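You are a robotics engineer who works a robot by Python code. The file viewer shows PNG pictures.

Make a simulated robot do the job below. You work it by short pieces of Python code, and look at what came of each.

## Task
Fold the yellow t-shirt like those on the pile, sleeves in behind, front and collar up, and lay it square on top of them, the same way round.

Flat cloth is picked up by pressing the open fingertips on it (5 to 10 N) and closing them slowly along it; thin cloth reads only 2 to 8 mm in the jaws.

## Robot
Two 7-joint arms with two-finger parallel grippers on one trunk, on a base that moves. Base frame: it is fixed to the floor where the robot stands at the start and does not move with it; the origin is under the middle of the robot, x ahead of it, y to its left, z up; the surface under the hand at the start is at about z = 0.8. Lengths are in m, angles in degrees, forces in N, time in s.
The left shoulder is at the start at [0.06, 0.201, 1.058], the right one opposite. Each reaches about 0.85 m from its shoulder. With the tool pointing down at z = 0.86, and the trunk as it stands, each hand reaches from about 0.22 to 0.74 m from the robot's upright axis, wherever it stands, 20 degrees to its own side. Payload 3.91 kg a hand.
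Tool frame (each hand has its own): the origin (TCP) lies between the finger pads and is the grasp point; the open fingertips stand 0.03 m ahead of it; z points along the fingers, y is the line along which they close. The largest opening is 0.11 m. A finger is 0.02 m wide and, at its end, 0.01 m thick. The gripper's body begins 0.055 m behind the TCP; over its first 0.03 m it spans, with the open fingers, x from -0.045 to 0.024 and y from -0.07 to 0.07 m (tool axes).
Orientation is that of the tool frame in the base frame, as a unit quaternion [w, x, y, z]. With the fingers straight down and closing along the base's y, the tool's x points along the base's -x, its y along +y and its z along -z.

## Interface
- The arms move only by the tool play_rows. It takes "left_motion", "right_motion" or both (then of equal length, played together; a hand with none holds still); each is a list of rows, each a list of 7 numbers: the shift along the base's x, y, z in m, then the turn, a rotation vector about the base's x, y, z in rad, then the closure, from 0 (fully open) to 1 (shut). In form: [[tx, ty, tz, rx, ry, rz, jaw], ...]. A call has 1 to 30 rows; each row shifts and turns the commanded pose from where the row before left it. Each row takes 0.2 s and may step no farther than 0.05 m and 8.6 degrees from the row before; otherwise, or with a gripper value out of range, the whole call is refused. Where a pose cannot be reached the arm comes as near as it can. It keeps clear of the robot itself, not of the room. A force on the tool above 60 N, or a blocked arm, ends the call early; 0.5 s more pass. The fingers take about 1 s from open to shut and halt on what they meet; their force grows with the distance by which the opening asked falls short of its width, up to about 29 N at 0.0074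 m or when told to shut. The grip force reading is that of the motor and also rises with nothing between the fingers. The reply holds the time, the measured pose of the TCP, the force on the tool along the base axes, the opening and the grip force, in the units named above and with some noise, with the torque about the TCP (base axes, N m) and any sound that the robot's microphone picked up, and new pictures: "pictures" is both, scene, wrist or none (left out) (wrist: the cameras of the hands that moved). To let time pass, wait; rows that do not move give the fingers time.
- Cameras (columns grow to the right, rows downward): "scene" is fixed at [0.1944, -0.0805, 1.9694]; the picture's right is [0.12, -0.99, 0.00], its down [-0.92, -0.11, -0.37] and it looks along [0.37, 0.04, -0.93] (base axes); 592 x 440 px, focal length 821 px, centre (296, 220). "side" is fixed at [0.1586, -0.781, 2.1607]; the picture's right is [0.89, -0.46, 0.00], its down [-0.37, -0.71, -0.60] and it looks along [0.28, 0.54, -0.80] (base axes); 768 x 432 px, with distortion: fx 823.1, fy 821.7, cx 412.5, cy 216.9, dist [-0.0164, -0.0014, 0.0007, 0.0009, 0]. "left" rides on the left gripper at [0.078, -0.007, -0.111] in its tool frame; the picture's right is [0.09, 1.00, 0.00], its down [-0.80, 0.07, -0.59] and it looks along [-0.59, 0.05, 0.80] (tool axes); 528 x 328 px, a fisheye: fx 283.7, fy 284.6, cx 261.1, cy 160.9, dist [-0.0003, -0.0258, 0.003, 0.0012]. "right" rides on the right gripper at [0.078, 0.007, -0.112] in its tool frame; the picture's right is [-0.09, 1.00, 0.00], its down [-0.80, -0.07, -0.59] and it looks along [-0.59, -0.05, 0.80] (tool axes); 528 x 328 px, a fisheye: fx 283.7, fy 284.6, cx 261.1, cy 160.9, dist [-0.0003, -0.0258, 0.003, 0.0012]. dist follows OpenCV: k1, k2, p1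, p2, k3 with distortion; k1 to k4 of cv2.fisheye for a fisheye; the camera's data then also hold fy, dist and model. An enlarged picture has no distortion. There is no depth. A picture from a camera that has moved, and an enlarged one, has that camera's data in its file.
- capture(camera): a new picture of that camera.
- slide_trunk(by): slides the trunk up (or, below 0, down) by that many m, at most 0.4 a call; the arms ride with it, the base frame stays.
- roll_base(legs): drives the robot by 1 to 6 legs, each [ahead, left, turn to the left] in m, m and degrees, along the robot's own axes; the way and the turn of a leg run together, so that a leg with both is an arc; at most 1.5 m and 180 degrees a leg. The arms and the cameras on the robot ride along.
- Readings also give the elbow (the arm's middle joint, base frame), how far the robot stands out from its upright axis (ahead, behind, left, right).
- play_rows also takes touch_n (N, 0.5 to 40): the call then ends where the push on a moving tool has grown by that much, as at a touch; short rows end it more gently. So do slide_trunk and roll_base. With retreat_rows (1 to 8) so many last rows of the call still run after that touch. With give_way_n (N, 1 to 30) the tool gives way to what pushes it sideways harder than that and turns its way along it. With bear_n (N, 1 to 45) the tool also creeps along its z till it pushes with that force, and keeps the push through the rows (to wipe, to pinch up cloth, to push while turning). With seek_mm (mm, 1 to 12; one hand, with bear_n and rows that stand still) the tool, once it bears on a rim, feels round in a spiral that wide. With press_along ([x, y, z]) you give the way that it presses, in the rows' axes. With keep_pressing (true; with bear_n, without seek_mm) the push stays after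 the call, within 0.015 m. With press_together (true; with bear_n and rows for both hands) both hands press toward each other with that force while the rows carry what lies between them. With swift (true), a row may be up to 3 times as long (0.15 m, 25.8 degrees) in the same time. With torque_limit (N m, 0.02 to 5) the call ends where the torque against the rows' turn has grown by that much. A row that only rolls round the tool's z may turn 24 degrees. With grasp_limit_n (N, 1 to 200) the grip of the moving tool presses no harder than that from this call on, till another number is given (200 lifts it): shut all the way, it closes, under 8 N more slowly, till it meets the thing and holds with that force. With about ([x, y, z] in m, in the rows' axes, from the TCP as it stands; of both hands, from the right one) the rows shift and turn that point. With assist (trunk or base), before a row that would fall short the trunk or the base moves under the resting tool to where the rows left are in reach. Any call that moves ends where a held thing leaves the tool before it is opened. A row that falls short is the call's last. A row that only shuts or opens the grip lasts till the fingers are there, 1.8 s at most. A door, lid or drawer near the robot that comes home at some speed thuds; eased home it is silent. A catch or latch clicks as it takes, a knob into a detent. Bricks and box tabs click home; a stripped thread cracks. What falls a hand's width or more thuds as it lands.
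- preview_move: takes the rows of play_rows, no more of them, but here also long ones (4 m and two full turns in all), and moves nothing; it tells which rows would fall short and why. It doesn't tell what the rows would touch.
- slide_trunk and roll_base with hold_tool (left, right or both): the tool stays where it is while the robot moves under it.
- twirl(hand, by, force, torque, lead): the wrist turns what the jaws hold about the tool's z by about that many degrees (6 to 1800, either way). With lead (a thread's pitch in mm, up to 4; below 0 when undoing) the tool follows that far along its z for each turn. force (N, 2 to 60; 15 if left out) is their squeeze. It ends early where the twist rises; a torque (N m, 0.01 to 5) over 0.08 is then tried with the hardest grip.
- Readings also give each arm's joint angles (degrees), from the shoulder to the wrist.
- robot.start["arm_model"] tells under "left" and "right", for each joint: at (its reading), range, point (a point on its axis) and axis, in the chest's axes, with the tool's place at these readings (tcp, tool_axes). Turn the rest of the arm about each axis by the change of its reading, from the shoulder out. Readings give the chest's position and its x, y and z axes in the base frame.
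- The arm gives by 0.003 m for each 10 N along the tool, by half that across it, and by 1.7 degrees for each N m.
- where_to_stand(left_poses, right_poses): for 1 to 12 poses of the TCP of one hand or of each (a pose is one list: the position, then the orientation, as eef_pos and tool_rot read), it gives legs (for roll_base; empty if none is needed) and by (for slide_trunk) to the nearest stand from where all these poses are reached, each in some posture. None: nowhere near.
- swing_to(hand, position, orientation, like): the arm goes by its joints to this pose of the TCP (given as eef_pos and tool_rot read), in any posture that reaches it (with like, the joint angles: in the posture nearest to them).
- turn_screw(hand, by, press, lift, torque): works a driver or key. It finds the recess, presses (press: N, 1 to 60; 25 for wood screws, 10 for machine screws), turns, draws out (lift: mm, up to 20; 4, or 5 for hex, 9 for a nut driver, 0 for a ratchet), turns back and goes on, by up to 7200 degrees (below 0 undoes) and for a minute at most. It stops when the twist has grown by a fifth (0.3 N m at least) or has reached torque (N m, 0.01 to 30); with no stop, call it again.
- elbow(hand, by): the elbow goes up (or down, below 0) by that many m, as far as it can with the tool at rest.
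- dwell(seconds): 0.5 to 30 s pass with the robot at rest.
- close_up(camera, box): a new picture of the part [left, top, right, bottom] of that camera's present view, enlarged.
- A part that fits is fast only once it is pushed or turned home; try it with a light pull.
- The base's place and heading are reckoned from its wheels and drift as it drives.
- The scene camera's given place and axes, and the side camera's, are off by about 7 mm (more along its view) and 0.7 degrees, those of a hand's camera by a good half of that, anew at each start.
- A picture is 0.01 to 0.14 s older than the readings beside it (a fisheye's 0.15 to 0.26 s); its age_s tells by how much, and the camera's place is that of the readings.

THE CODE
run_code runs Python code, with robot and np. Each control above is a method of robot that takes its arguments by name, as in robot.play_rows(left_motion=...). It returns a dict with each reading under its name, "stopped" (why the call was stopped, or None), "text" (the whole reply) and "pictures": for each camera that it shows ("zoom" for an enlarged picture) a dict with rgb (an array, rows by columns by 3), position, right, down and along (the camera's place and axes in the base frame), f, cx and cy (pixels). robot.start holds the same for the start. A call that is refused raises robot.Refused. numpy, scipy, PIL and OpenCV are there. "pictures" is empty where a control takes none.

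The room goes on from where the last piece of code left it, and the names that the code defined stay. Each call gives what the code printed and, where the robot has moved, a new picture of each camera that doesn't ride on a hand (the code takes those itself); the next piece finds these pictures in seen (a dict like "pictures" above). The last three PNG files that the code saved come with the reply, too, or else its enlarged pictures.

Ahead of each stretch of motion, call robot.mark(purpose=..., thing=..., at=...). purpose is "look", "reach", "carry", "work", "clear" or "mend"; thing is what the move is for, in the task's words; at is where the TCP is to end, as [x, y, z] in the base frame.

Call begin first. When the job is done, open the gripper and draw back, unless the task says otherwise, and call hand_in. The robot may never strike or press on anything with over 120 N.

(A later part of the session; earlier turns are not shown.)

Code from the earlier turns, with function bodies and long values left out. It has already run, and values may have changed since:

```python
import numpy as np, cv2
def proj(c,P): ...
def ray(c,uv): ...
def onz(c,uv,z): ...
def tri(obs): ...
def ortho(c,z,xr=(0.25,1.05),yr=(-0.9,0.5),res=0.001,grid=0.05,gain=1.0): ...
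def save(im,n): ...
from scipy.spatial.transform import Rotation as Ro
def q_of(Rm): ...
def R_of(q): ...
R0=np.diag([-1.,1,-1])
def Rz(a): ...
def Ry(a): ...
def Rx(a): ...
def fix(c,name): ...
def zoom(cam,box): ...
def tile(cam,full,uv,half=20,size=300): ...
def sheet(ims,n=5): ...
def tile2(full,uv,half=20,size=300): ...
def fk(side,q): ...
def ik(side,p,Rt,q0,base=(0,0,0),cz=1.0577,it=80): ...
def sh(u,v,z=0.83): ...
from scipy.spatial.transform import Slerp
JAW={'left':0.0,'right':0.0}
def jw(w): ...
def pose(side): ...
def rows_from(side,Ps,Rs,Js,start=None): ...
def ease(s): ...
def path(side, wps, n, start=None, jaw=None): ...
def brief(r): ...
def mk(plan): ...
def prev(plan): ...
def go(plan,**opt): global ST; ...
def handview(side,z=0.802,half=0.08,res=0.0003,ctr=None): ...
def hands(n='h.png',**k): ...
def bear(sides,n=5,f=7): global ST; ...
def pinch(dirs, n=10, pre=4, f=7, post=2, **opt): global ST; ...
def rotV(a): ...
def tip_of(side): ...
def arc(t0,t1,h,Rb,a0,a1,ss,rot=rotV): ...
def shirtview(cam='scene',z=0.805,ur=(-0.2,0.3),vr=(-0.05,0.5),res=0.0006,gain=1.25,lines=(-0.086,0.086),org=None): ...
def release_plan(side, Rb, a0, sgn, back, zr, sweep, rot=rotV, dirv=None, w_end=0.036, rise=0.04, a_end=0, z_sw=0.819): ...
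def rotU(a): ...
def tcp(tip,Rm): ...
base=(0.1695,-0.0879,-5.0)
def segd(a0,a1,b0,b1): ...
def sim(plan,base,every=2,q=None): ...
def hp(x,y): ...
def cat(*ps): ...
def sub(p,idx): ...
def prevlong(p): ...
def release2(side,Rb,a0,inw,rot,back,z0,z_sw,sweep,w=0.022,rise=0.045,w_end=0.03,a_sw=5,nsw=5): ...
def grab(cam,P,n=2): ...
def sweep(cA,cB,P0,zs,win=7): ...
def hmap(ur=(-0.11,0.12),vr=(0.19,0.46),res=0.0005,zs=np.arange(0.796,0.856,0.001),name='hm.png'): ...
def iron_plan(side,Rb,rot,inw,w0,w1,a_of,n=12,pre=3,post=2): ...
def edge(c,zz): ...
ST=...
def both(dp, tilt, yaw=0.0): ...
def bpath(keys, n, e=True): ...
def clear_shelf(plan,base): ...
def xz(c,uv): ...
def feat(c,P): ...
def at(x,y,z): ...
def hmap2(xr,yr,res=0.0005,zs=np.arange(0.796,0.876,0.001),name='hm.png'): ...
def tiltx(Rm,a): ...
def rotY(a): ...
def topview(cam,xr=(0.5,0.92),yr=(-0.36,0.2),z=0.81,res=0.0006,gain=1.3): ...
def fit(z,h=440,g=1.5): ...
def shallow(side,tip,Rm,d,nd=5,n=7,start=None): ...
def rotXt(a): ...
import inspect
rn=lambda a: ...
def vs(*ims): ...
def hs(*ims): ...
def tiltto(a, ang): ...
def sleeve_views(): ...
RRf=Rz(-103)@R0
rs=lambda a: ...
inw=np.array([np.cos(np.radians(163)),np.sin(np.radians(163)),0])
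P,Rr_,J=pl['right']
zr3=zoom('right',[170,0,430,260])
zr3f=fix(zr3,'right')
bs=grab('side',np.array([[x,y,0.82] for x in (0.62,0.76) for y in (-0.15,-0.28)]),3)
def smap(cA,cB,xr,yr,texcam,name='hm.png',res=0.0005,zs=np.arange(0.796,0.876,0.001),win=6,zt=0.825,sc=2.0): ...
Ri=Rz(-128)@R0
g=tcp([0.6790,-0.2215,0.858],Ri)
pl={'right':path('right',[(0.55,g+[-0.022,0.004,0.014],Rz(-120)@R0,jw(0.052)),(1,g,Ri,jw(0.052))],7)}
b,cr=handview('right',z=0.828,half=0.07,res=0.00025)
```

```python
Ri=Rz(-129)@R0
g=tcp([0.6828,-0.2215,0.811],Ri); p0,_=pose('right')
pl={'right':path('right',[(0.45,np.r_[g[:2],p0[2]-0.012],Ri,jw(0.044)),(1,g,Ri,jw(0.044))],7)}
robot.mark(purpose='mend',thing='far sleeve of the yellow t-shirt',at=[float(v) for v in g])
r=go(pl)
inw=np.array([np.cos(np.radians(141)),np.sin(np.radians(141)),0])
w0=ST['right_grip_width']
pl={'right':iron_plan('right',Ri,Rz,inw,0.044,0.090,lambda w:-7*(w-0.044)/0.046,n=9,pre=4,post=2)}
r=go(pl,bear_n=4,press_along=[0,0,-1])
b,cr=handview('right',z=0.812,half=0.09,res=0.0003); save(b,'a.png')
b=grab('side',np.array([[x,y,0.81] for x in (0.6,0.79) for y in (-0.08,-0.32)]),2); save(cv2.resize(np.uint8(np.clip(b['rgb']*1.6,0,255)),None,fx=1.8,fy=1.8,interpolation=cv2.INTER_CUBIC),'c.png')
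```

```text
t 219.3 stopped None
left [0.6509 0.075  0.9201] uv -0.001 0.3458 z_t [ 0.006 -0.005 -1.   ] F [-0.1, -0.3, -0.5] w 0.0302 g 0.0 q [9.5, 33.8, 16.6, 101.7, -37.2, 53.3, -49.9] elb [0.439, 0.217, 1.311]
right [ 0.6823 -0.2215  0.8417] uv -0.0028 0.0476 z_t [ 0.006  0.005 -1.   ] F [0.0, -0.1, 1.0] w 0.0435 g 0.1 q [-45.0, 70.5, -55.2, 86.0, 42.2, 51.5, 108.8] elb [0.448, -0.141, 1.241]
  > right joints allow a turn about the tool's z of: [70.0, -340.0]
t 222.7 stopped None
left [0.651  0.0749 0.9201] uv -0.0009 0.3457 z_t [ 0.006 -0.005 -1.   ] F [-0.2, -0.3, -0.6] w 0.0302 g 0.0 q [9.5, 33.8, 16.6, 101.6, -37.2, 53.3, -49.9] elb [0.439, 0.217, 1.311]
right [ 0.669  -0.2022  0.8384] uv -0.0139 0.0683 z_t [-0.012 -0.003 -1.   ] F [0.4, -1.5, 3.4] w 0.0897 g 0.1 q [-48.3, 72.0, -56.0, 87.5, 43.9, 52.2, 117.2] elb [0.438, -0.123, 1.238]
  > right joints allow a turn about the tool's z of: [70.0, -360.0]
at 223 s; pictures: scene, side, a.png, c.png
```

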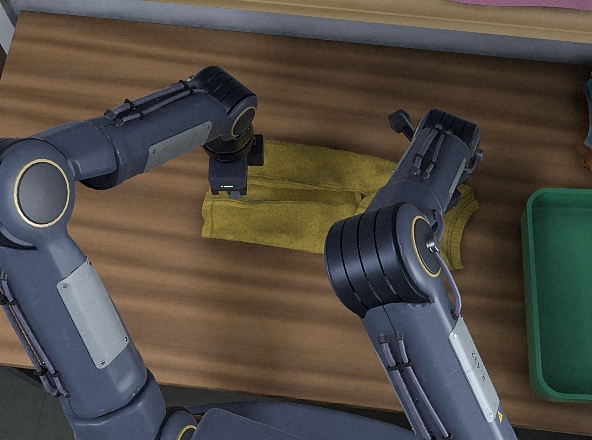

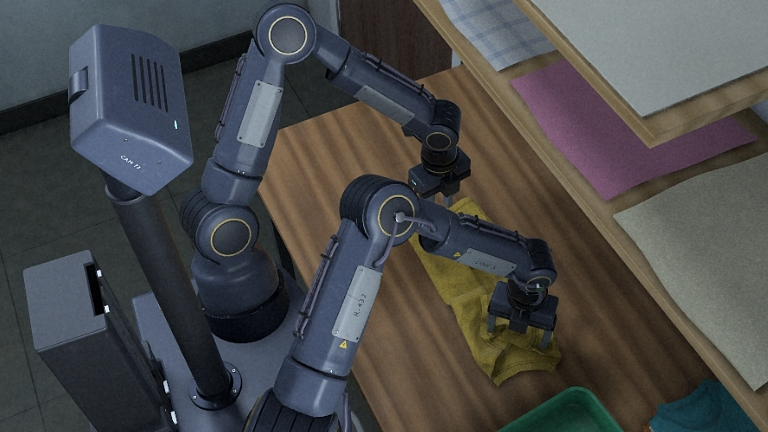

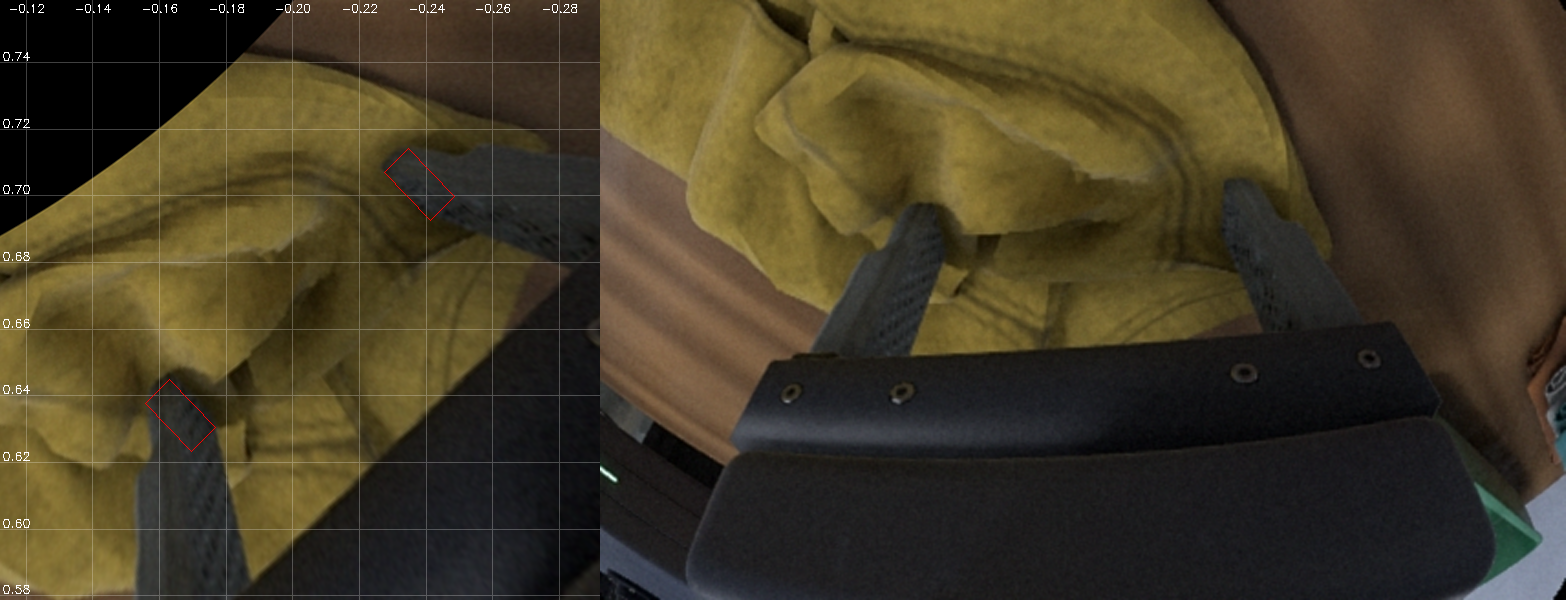

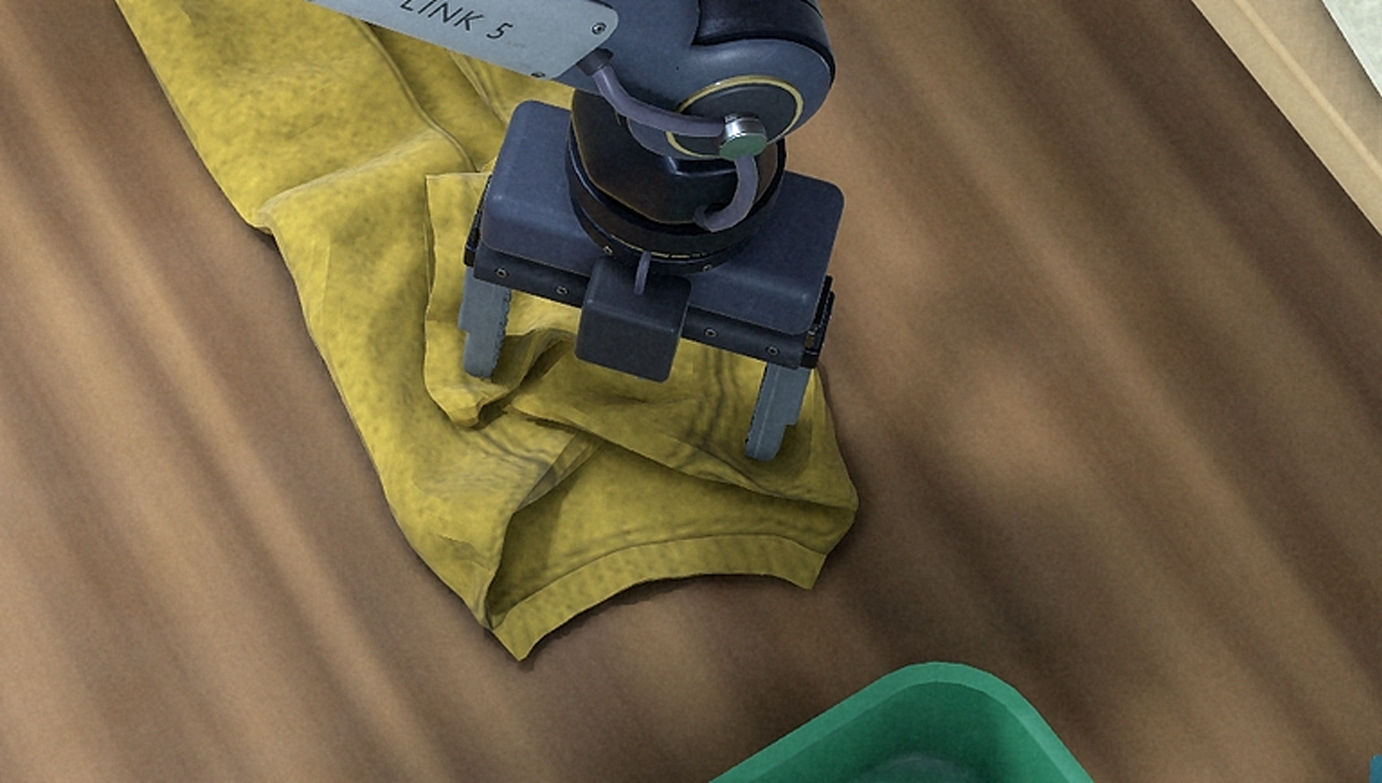

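```python
print(ST['right_wrist_torque'],ST['right_contact_force'],tip_of('right'))
b=grab('side',np.array([[x,y,0.815] for x in (0.61,0.68) for y in (-0.16,-0.22)]),4); save(cv2.resize(np.uint8(np.clip(b['rgb']*1.9,0,255)),None,fx=1.8,fy=1.8,interpolation=cv2.INTER_CUBIC),'c.png')
zr4=zoom('right',[150,90,270,210]); save(cv2.resize(np.uint8(np.clip(zr4['rgb']*1.5,0,255)),None,fx=2,fy=2,interpolation=cv2.INTER_CUBIC),'b.png')
save(vs(topview('scene',xr=(0.54,0.82),yr=(-0.36,0.18)),topview('side',xr=(0.54,0.82),yr=(-0.36,0.18))),'a.png')
```

```text
[0.12, 0.09, 0.03] [0.4, -1.5, 3.4] [ 0.66864378 -0.20227938  0.80840222]
at 223 s; pictures: c.png, b.png, a.png
```

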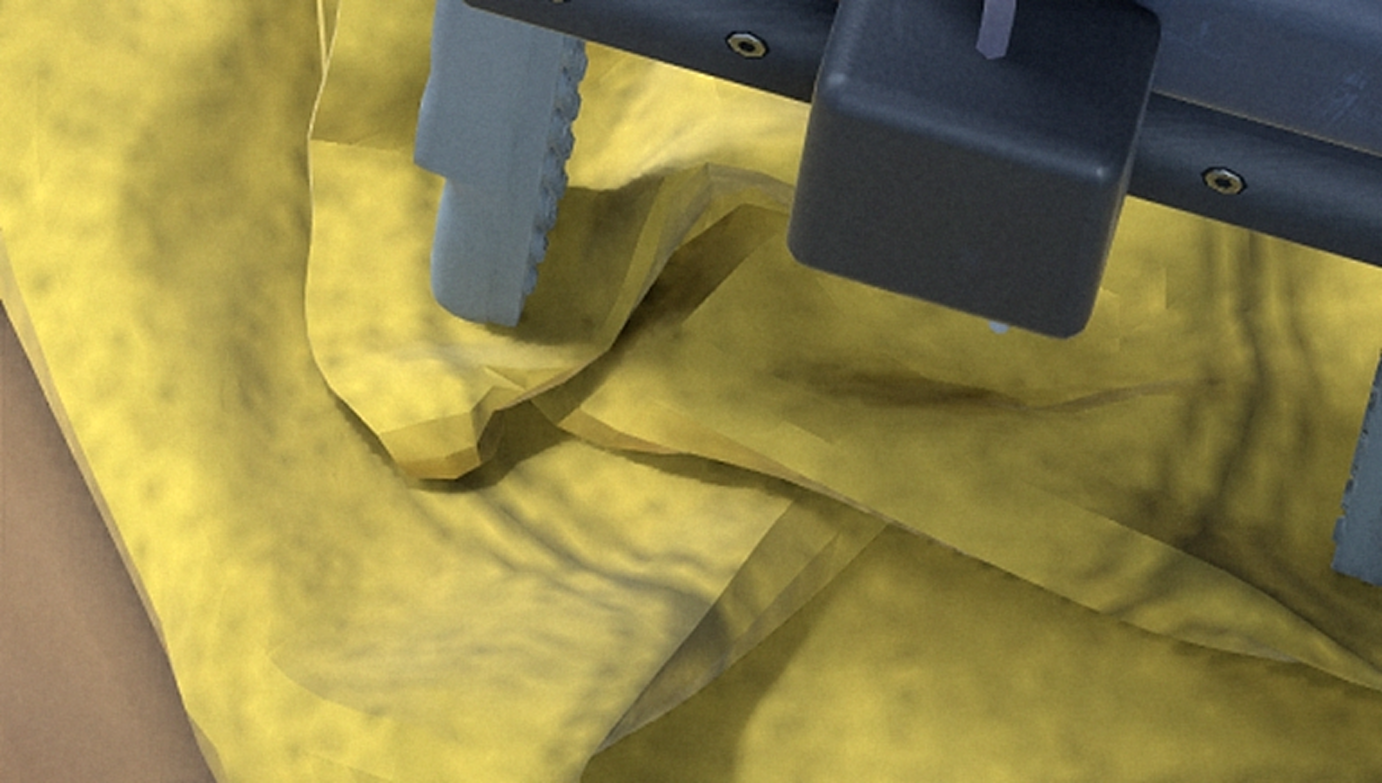

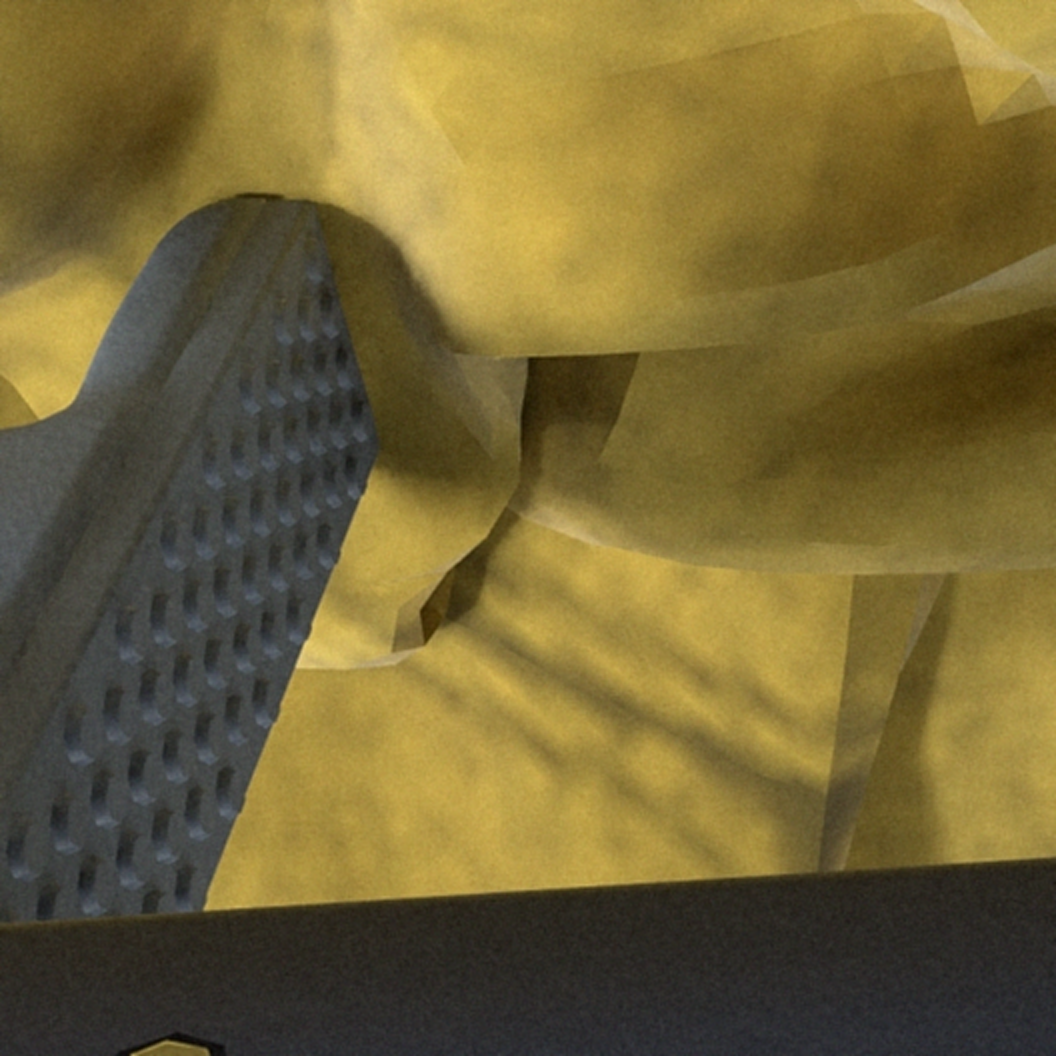

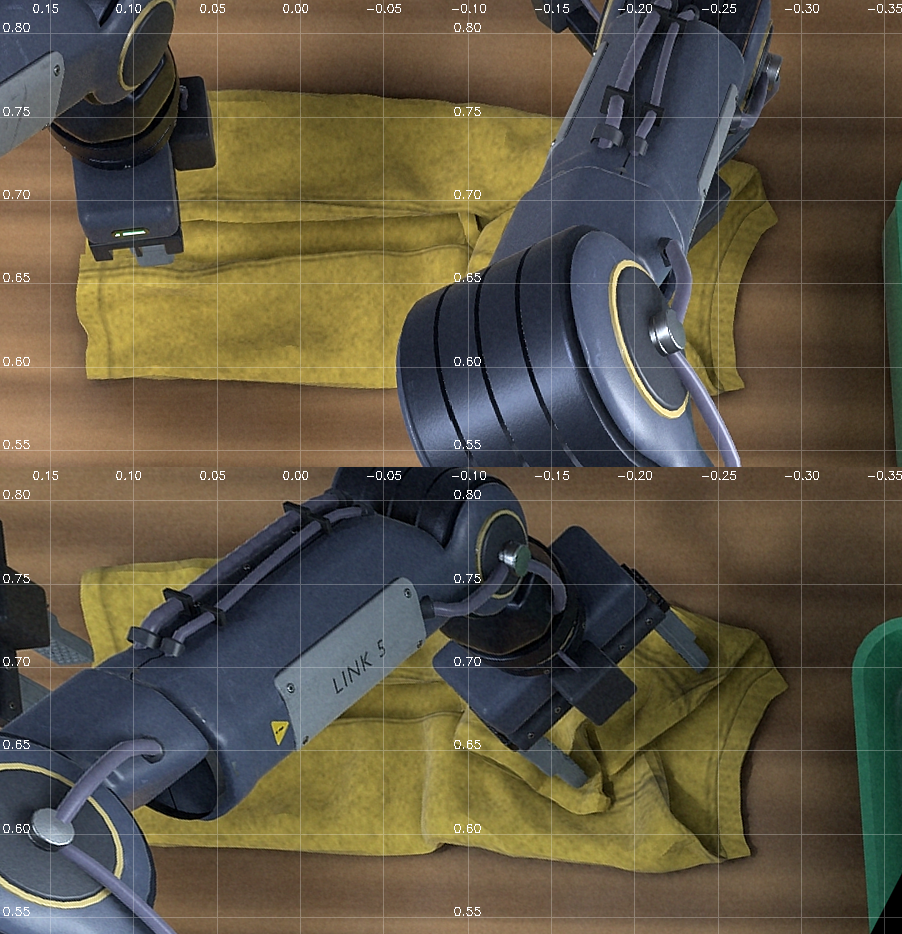

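```python
p,Rm=pose('right'); yi=Rm[:,1]*np.sign(Rm[:,1]@inw); F0=tip_of('right')+yi*0.05
print(F0)
F1=np.array([0.664,-0.2005,F0[2]]); Ps=[p]*2; Rs=[Rm]*2
for s in ease(np.arange(1,10)/9):
    Q=Rz(10*s)@Rm; y_=Q[:,1]*np.sign(Q[:,1]@inw); q=F0+(F1-F0)*s-y_*0.05-0.03*Q[:,2]; q[2]=p[2]; Ps.append(q); Rs.append(Q)
pl={'right':(np.array(Ps),np.array(Rs),[JAW['right']]*len(Ps))}
robot.mark(purpose='mend',thing='yellow t-shirt',at=[float(v) for v in Ps[-1]])
r=go(pl,bear_n=4,press_along=[0,0,-1])
save(vs(topview('scene',xr=(0.54,0.82),yr=(-0.36,0.18)),topview('side',xr=(0.54,0.82),yr=(-0.36,0.18))),'a.png')
```

```text
[ 0.63388156 -0.16634211  0.80871992]
t 225.7 stopped None
left [0.6509 0.075  0.9201] uv -0.001 0.3458 z_t [ 0.006 -0.005 -1.   ] F [-0.3, -0.4, -0.5] w 0.0302 g 0.1 q [9.5, 33.8, 16.6, 101.6, -37.2, 53.3, -49.9] elb [0.439, 0.217, 1.311]
right [ 0.7043 -0.2279  0.8385] uv 0.0183 0.0388 z_t [-0.008 -0.002 -1.   ] F [-1.1, 0.7, 3.4] w 0.0901 g 0.8 q [-41.5, 72.4, -54.7, 79.6, 40.2, 54.5, 108.3] elb [0.463, -0.15, 1.227]
  > right joints allow a turn about the tool's z of: [70.0, -340.0]
at 226 s; pictures: scene, side, a.png
```

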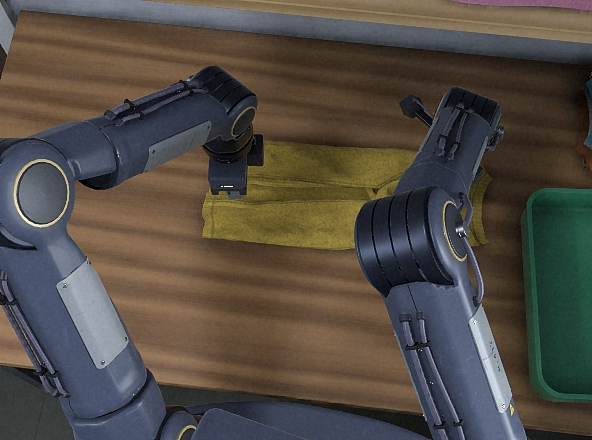

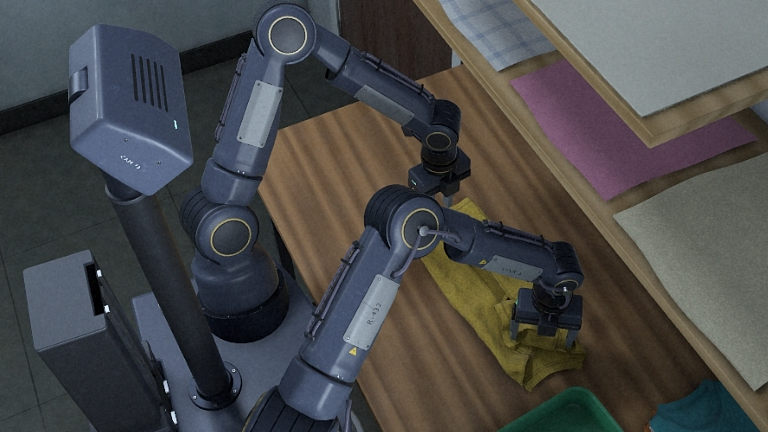

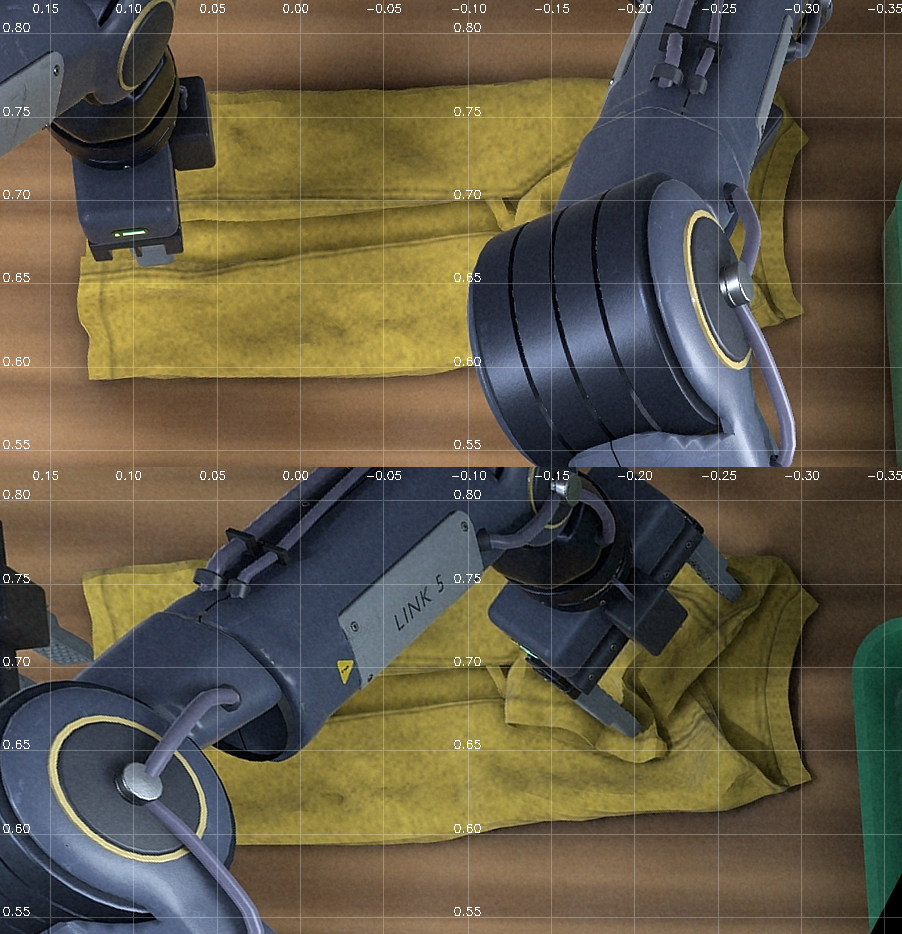

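```python
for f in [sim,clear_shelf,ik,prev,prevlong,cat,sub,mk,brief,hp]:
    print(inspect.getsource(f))
print(rotY(10).round(3),rotXt(10).round(3))
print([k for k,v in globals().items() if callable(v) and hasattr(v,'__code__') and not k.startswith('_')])
```

```text
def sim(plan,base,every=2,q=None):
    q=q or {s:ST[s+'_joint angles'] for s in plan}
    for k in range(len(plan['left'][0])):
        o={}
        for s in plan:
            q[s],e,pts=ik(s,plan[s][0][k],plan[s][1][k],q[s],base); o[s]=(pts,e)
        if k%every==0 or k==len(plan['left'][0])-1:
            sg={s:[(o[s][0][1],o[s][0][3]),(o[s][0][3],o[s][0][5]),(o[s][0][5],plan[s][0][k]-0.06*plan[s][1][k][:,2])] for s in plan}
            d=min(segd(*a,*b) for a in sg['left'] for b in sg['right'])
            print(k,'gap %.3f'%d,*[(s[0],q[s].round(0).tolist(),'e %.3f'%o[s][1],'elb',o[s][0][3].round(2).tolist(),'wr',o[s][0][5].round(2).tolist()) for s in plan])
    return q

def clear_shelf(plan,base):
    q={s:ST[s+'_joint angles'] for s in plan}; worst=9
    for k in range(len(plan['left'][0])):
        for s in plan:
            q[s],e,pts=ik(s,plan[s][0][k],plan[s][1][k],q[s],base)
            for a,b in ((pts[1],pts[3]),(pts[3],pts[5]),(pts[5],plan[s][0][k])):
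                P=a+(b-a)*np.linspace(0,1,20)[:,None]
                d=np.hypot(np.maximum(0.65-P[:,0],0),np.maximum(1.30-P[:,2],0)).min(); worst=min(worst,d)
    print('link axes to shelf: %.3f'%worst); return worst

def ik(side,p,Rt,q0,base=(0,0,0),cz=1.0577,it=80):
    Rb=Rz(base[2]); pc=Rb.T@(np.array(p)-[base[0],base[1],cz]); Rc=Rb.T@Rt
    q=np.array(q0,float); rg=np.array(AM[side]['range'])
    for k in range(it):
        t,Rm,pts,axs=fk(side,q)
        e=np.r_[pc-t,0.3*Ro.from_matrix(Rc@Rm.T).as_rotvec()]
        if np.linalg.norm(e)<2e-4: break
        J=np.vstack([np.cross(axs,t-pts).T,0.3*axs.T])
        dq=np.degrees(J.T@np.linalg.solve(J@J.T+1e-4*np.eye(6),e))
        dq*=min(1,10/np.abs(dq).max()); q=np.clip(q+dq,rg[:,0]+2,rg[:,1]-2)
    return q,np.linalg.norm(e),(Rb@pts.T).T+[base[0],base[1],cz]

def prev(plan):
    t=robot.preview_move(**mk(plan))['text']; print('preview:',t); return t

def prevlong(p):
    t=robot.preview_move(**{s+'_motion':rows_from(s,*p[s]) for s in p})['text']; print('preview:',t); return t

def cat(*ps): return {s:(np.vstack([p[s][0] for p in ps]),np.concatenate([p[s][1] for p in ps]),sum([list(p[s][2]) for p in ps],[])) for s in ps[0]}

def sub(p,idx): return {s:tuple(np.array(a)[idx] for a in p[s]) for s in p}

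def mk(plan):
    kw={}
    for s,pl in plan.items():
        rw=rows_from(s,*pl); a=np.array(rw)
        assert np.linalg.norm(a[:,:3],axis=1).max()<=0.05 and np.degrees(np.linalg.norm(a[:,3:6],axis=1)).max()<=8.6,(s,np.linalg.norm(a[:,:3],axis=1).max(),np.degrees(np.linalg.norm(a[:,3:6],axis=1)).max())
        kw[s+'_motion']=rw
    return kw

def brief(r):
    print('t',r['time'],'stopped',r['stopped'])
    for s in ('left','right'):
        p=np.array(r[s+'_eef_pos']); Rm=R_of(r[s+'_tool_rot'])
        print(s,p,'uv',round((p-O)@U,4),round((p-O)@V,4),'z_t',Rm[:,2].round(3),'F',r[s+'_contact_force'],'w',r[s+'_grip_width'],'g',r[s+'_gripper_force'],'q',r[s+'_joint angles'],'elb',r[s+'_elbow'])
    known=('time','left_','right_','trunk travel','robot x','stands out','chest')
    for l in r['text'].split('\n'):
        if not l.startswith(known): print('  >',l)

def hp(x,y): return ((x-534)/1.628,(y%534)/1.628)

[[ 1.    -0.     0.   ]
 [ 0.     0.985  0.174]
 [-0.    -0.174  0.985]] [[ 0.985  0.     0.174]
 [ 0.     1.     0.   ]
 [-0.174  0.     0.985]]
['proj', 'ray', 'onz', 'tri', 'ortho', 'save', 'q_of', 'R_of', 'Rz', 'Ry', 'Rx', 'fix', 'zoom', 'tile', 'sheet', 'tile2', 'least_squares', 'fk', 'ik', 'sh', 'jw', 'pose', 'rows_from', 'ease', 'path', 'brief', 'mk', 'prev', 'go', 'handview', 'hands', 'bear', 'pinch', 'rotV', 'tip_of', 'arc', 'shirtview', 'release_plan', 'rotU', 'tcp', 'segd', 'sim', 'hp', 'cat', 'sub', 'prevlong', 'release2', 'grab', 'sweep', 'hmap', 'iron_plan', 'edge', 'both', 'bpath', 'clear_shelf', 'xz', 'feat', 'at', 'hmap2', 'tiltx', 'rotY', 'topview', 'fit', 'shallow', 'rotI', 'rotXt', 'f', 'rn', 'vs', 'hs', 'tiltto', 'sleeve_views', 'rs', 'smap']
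at 226 s; pictures: none, as the robot has not moved
```

```python
def RR(ay,ax,yaw=0): return rotY(ay)@rotXt(ax)@Rz(yaw)@R0
def lift_then(side,tip,Rm,j,n,up=0.06,mid=None):
    p,Q=pose(side); g=tcp(tip,Rm)
    return p,Q,g
def approach(tl,tr,n=24):
    RL_=RR(4,tl); RRr=RR(4,tr)
    gl=tcp([0.738,0.109,0.845],RL_); gr=tcp([0.617,0.107,0.845],RRr)
    pr,Qr=pose('right'); pl_,Ql=pose('left')
    sl=Slerp([0,1],Ro.from_matrix([Qr,RRr])); s2=Slerp([0,1],Ro.from_matrix([Ql,RL_]))
    return {'right':path('right',[(0.07,pr+[-0.002,0.002,0.035],sl(0.02).as_matrix(),JAW['right']),(0.3,np.array([0.655,-0.155,0.925]),sl(0.28).as_matrix(),jw(0.06)),(0.8,gr+[-0.012,-0.045,0.035],sl(0.86).as_matrix(),jw(0.042)),(1,gr,RRr,jw(0.042))],n),
            'left':path('left',[(0.6,gl+[0.004,0.0,0.03],s2(0.85).as_matrix(),jw(0.042)),(1,gl,RL_,jw(0.042))],n)}
for tl,tr in ((4,-24),(4,-18),(4,-12),(8,-8)):
    pl=approach(tl,tr); print(tl,tr)
    try: prev(pl)
    except AssertionError as e: print('rows',e)
pl=approach(4,-18); q=sim(pl,base,4); clear_shelf(pl,base)
```

```text
4 -24
preview: every row is in reach
4 -18
preview: every row is in reach
4 -12
preview: every row is in reach
8 -8
preview: every row is in reach
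0 gap 0.276 ('r', [-42.0, 72.0, -55.0, 80.0, 39.0, 56.0, 108.0], 'e 0.000', 'elb', [0.46, -0.15, 1.23], 'wr', [0.71, -0.23, 1.05]) ('l', [10.0, 35.0, 16.0, 100.0, -37.0, 54.0, -49.0], 'e 0.000', 'elb', [0.44, 0.22, 1.31], 'wr', [0.66, 0.08, 1.13])
4 gap 0.286 ('r', [-49.0, 66.0, -57.0, 82.0, 33.0, 58.0, 101.0], 'e 0.000', 'elb', [0.43, -0.14, 1.27], 'wr', [0.69, -0.2, 1.1]) ('l', [9.0, 38.0, 13.0, 92.0, -33.0, 57.0, -39.0], 'e 0.000', 'elb', [0.46, 0.21, 1.3], 'wr', [0.69, 0.09, 1.12])
8 gap 0.245 ('r', [-61.0, 63.0, -54.0, 89.0, 26.0, 54.0, 88.0], 'e 0.000', 'elb', [0.37, -0.11, 1.29], 'wr', [0.63, -0.12, 1.13]) ('l', [8.0, 43.0, 9.0, 82.0, -28.0, 61.0, -24.0], 'e 0.000', 'elb', [0.48, 0.2, 1.28], 'wr', [0.73, 0.11, 1.12])
12 gap 0.183 ('r', [-71.0, 65.0, -46.0, 87.0, 19.0, 51.0, 76.0], 'e 0.000', 'elb', [0.33, -0.08, 1.29], 'wr', [0.58, -0.01, 1.12]) ('l', [6.0, 46.0, 4.0, 76.0, -23.0, 63.0, -5.0], 'e 0.000', 'elb', [0.5, 0.19, 1.27], 'wr', [0.76, 0.12, 1.11])
16 gap 0.138 ('r', [-75.0, 70.0, -39.0, 80.0, 12.0, 50.0, 62.0], 'e 0.000', 'elb', [0.31, -0.05, 1.27], 'wr', [0.54, 0.08, 1.11]) ('l', [6.0, 47.0, 2.0, 75.0, -21.0, 61.0, 4.0], 'e 0.000', 'elb', [0.5, 0.19, 1.26], 'wr', [0.76, 0.12, 1.1])
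20 gap 0.119 ('r', [-74.0, 75.0, -34.0, 73.0, 8.0, 48.0, 52.0], 'e 0.000', 'elb', [0.32, -0.04, 1.25], 'wr', [0.54, 0.11, 1.09]) ('l', [6.0, 48.0, 1.0, 76.0, -20.0, 59.0, 8.0], 'e 0.000', 'elb', [0.5, 0.19, 1.26], 'wr', [0.76, 0.12, 1.09])
23 gap 0.118 ('r', [-73.0, 77.0, -32.0, 70.0, 7.0, 47.0, 47.0], 'e 0.000', 'elb', [0.33, -0.03, 1.24], 'wr', [0.54, 0.12, 1.07]) ('l', [6.0, 49.0, 0.0, 77.0, -19.0, 58.0, 11.0], 'e 0.000', 'elb', [0.51, 0.19, 1.26], 'wr', [0.75, 0.13, 1.08])
link axes to shelf: 0.107
at 226 s; pictures: scene, side
```

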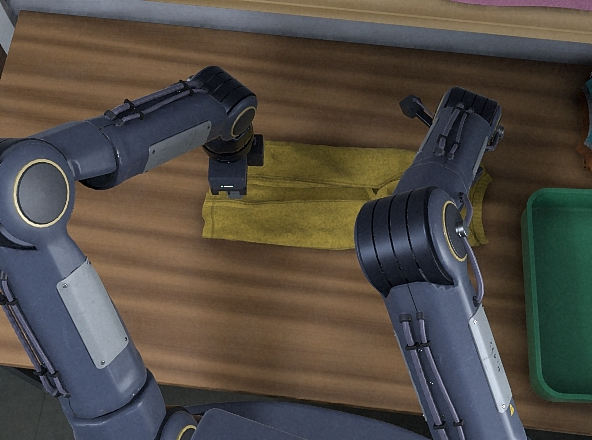

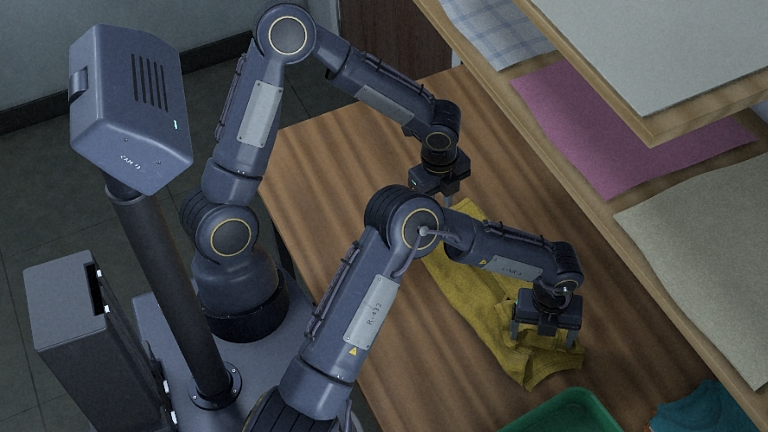

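```python
pl=approach(7,-13,n=24); prev(pl)
robot.mark(purpose='reach',thing='hem of the yellow t-shirt',at=[float(v) for v in pl['right'][0][-1]])
r=go(pl)
Z,C=hmap2((0.58,0.8),(-0.33,-0.05))
save(vs(topview('scene',xr=(0.54,0.82),yr=(-0.36,0.18)),topview('side',xr=(0.54,0.82),yr=(-0.36,0.18))),'a.png')
a_,cl=handview('left',z=0.805,half=0.07,res=0.0003); b_,cr=handview('right',z=0.805,half=0.07,res=0.0003); save(vs(a_,b_),'c.png')
```

```text
preview: every row is in reach
t 231.1 stopped None
left [0.742  0.1114 0.8744] uv 0.0936 0.3718 z_t [-0.13  -0.074 -0.989] F [-0.2, -0.2, -0.4] w 0.0424 g 0.0 q [5.6, 50.7, -0.1, 72.9, -17.6, 63.1, 9.3] elb [0.511, 0.182, 1.25]
right [0.611  0.108  0.8727] uv -0.0369 0.383 z_t [ 0.221 -0.063 -0.973] F [-0.2, -0.4, 0.0] w 0.042 g 0.1 q [-68.4, 76.9, -29.5, 66.1, 7.2, 51.6, 45.0] elb [0.352, -0.044, 1.235]
  > left joints allow a turn about the tool's z of: [200.0, -120.0]
  > right joints allow a turn about the tool's z of: [140.0, -250.0]
at 231 s; pictures: scene, side, hm.png, a.png, c.png
```

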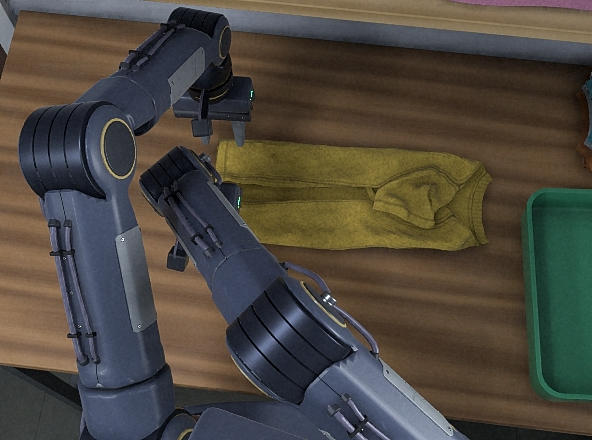

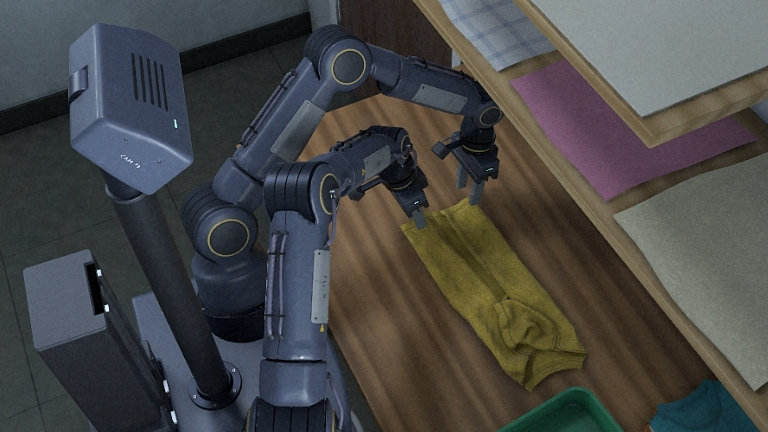

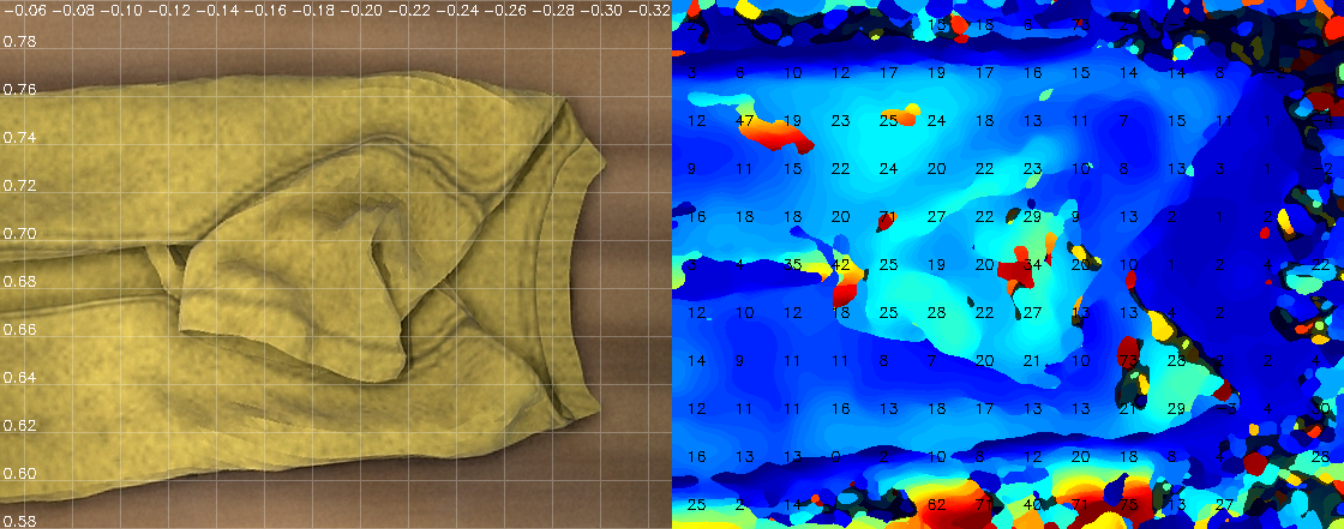

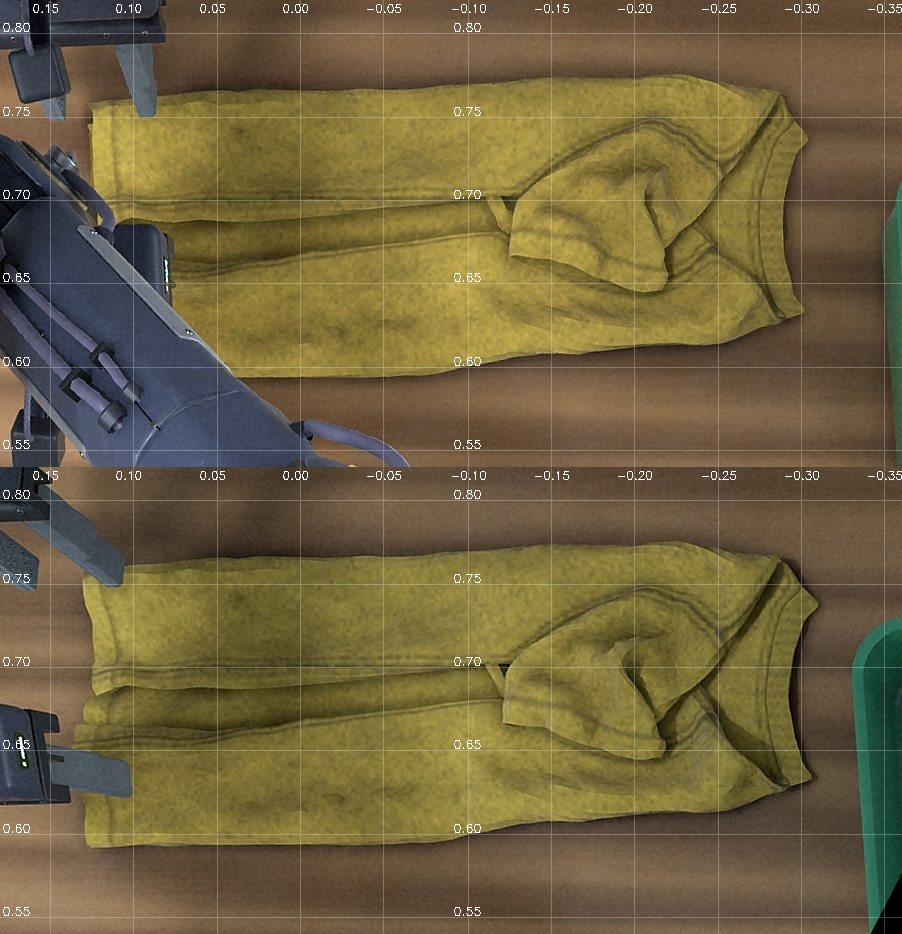

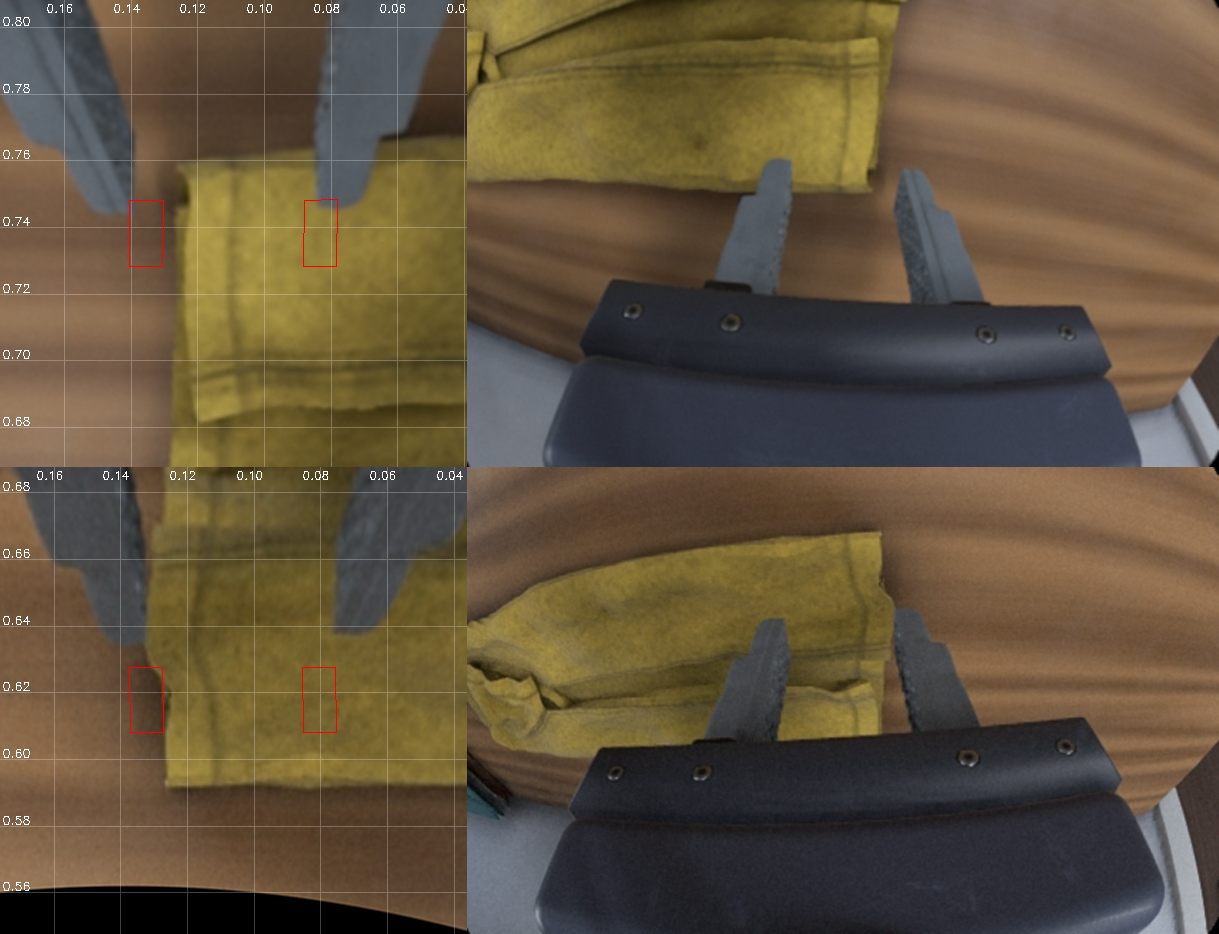

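```python
RLh=RR(4,7); RRh=RR(4,-13)
gl=tcp([0.7385,0.1080,0.8065],RLh); gr=tcp([0.6155,0.1105,0.8075],RRh)
pl={'left':path('left',[(1,gl,RLh,jw(0.042))],5),'right':path('right',[(1,gr,RRh,jw(0.042))],5)}
robot.mark(purpose='reach',thing='hem of the yellow t-shirt',at=[float(v) for v in gr])
r=go(pl)
pinch({'left':[0,0.004,0],'right':[0,0.004,0]},pre=3,f=8,press_along=[0,0,-1])
def tips(name='c.png',box=(190,50,340,200)):
    ims=[cv2.resize(np.uint8(np.clip(zoom(s,box)['rgb']*1.3,0,255)),None,fx=1.3,fy=1.3,interpolation=cv2.INTER_CUBIC) for s in ('left','right')]
    save(hs(*ims),name)
tips()
save(vs(topview('scene',xr=(0.54,0.82),yr=(-0.36,0.18)),topview('side',xr=(0.54,0.82),yr=(-0.36,0.18))),'a.png')
print(tip_of('left'),tip_of('right'))
```

```text
t 232.5 stopped None
left [0.7419 0.11   0.8363] uv 0.0934 0.3704 z_t [-0.122 -0.074 -0.99 ] F [-0.3, -0.1, -0.3] w 0.0424 g 0.1 q [6.6, 54.5, -0.7, 73.3, -18.1, 58.3, 9.3] elb [0.524, 0.181, 1.232]
right [0.6081 0.1118 0.8366] uv -0.0394 0.3871 z_t [ 0.227 -0.065 -0.972] F [-0.4, -0.3, 0.2] w 0.042 g 0.1 q [-68.2, 80.8, -28.9, 66.0, 7.5, 47.9, 46.3] elb [0.355, -0.033, 1.215]
  > left joints allow a turn about the tool's z of: [200.0, -110.0]
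  > right joints allow a turn about the tool's z of: [140.0, -250.0]
t 236.6 stopped None
left [0.7426 0.1123 0.8328] uv 0.0943 0.3726 z_t [-0.112 -0.07  -0.991] F [-0.4, -2.0, 8.1] w 0.0046 g 29.5 q [6.8, 54.7, -1.0, 73.4, -18.2, 57.3, 9.1] elb [0.525, 0.181, 1.23]
right [0.6088 0.1162 0.8341] uv -0.0382 0.3914 z_t [ 0.229 -0.064 -0.971] F [0.7, -0.6, 7.4] w 0.0042 g 29.0 q [-68.0, 81.8, -28.7, 64.4, 7.3, 48.5, 46.4] elb [0.357, -0.031, 1.209]
  > left joints allow a turn about the tool's z of: [200.0, -100.0]
  > right joints allow a turn about the tool's z of: [140.0, -250.0]
[0.73924376 0.11021169 0.80306156] [0.61566084 0.11427603 0.8049585 ]
at 237 s; pictures: scene, side, c.png, a.png
```

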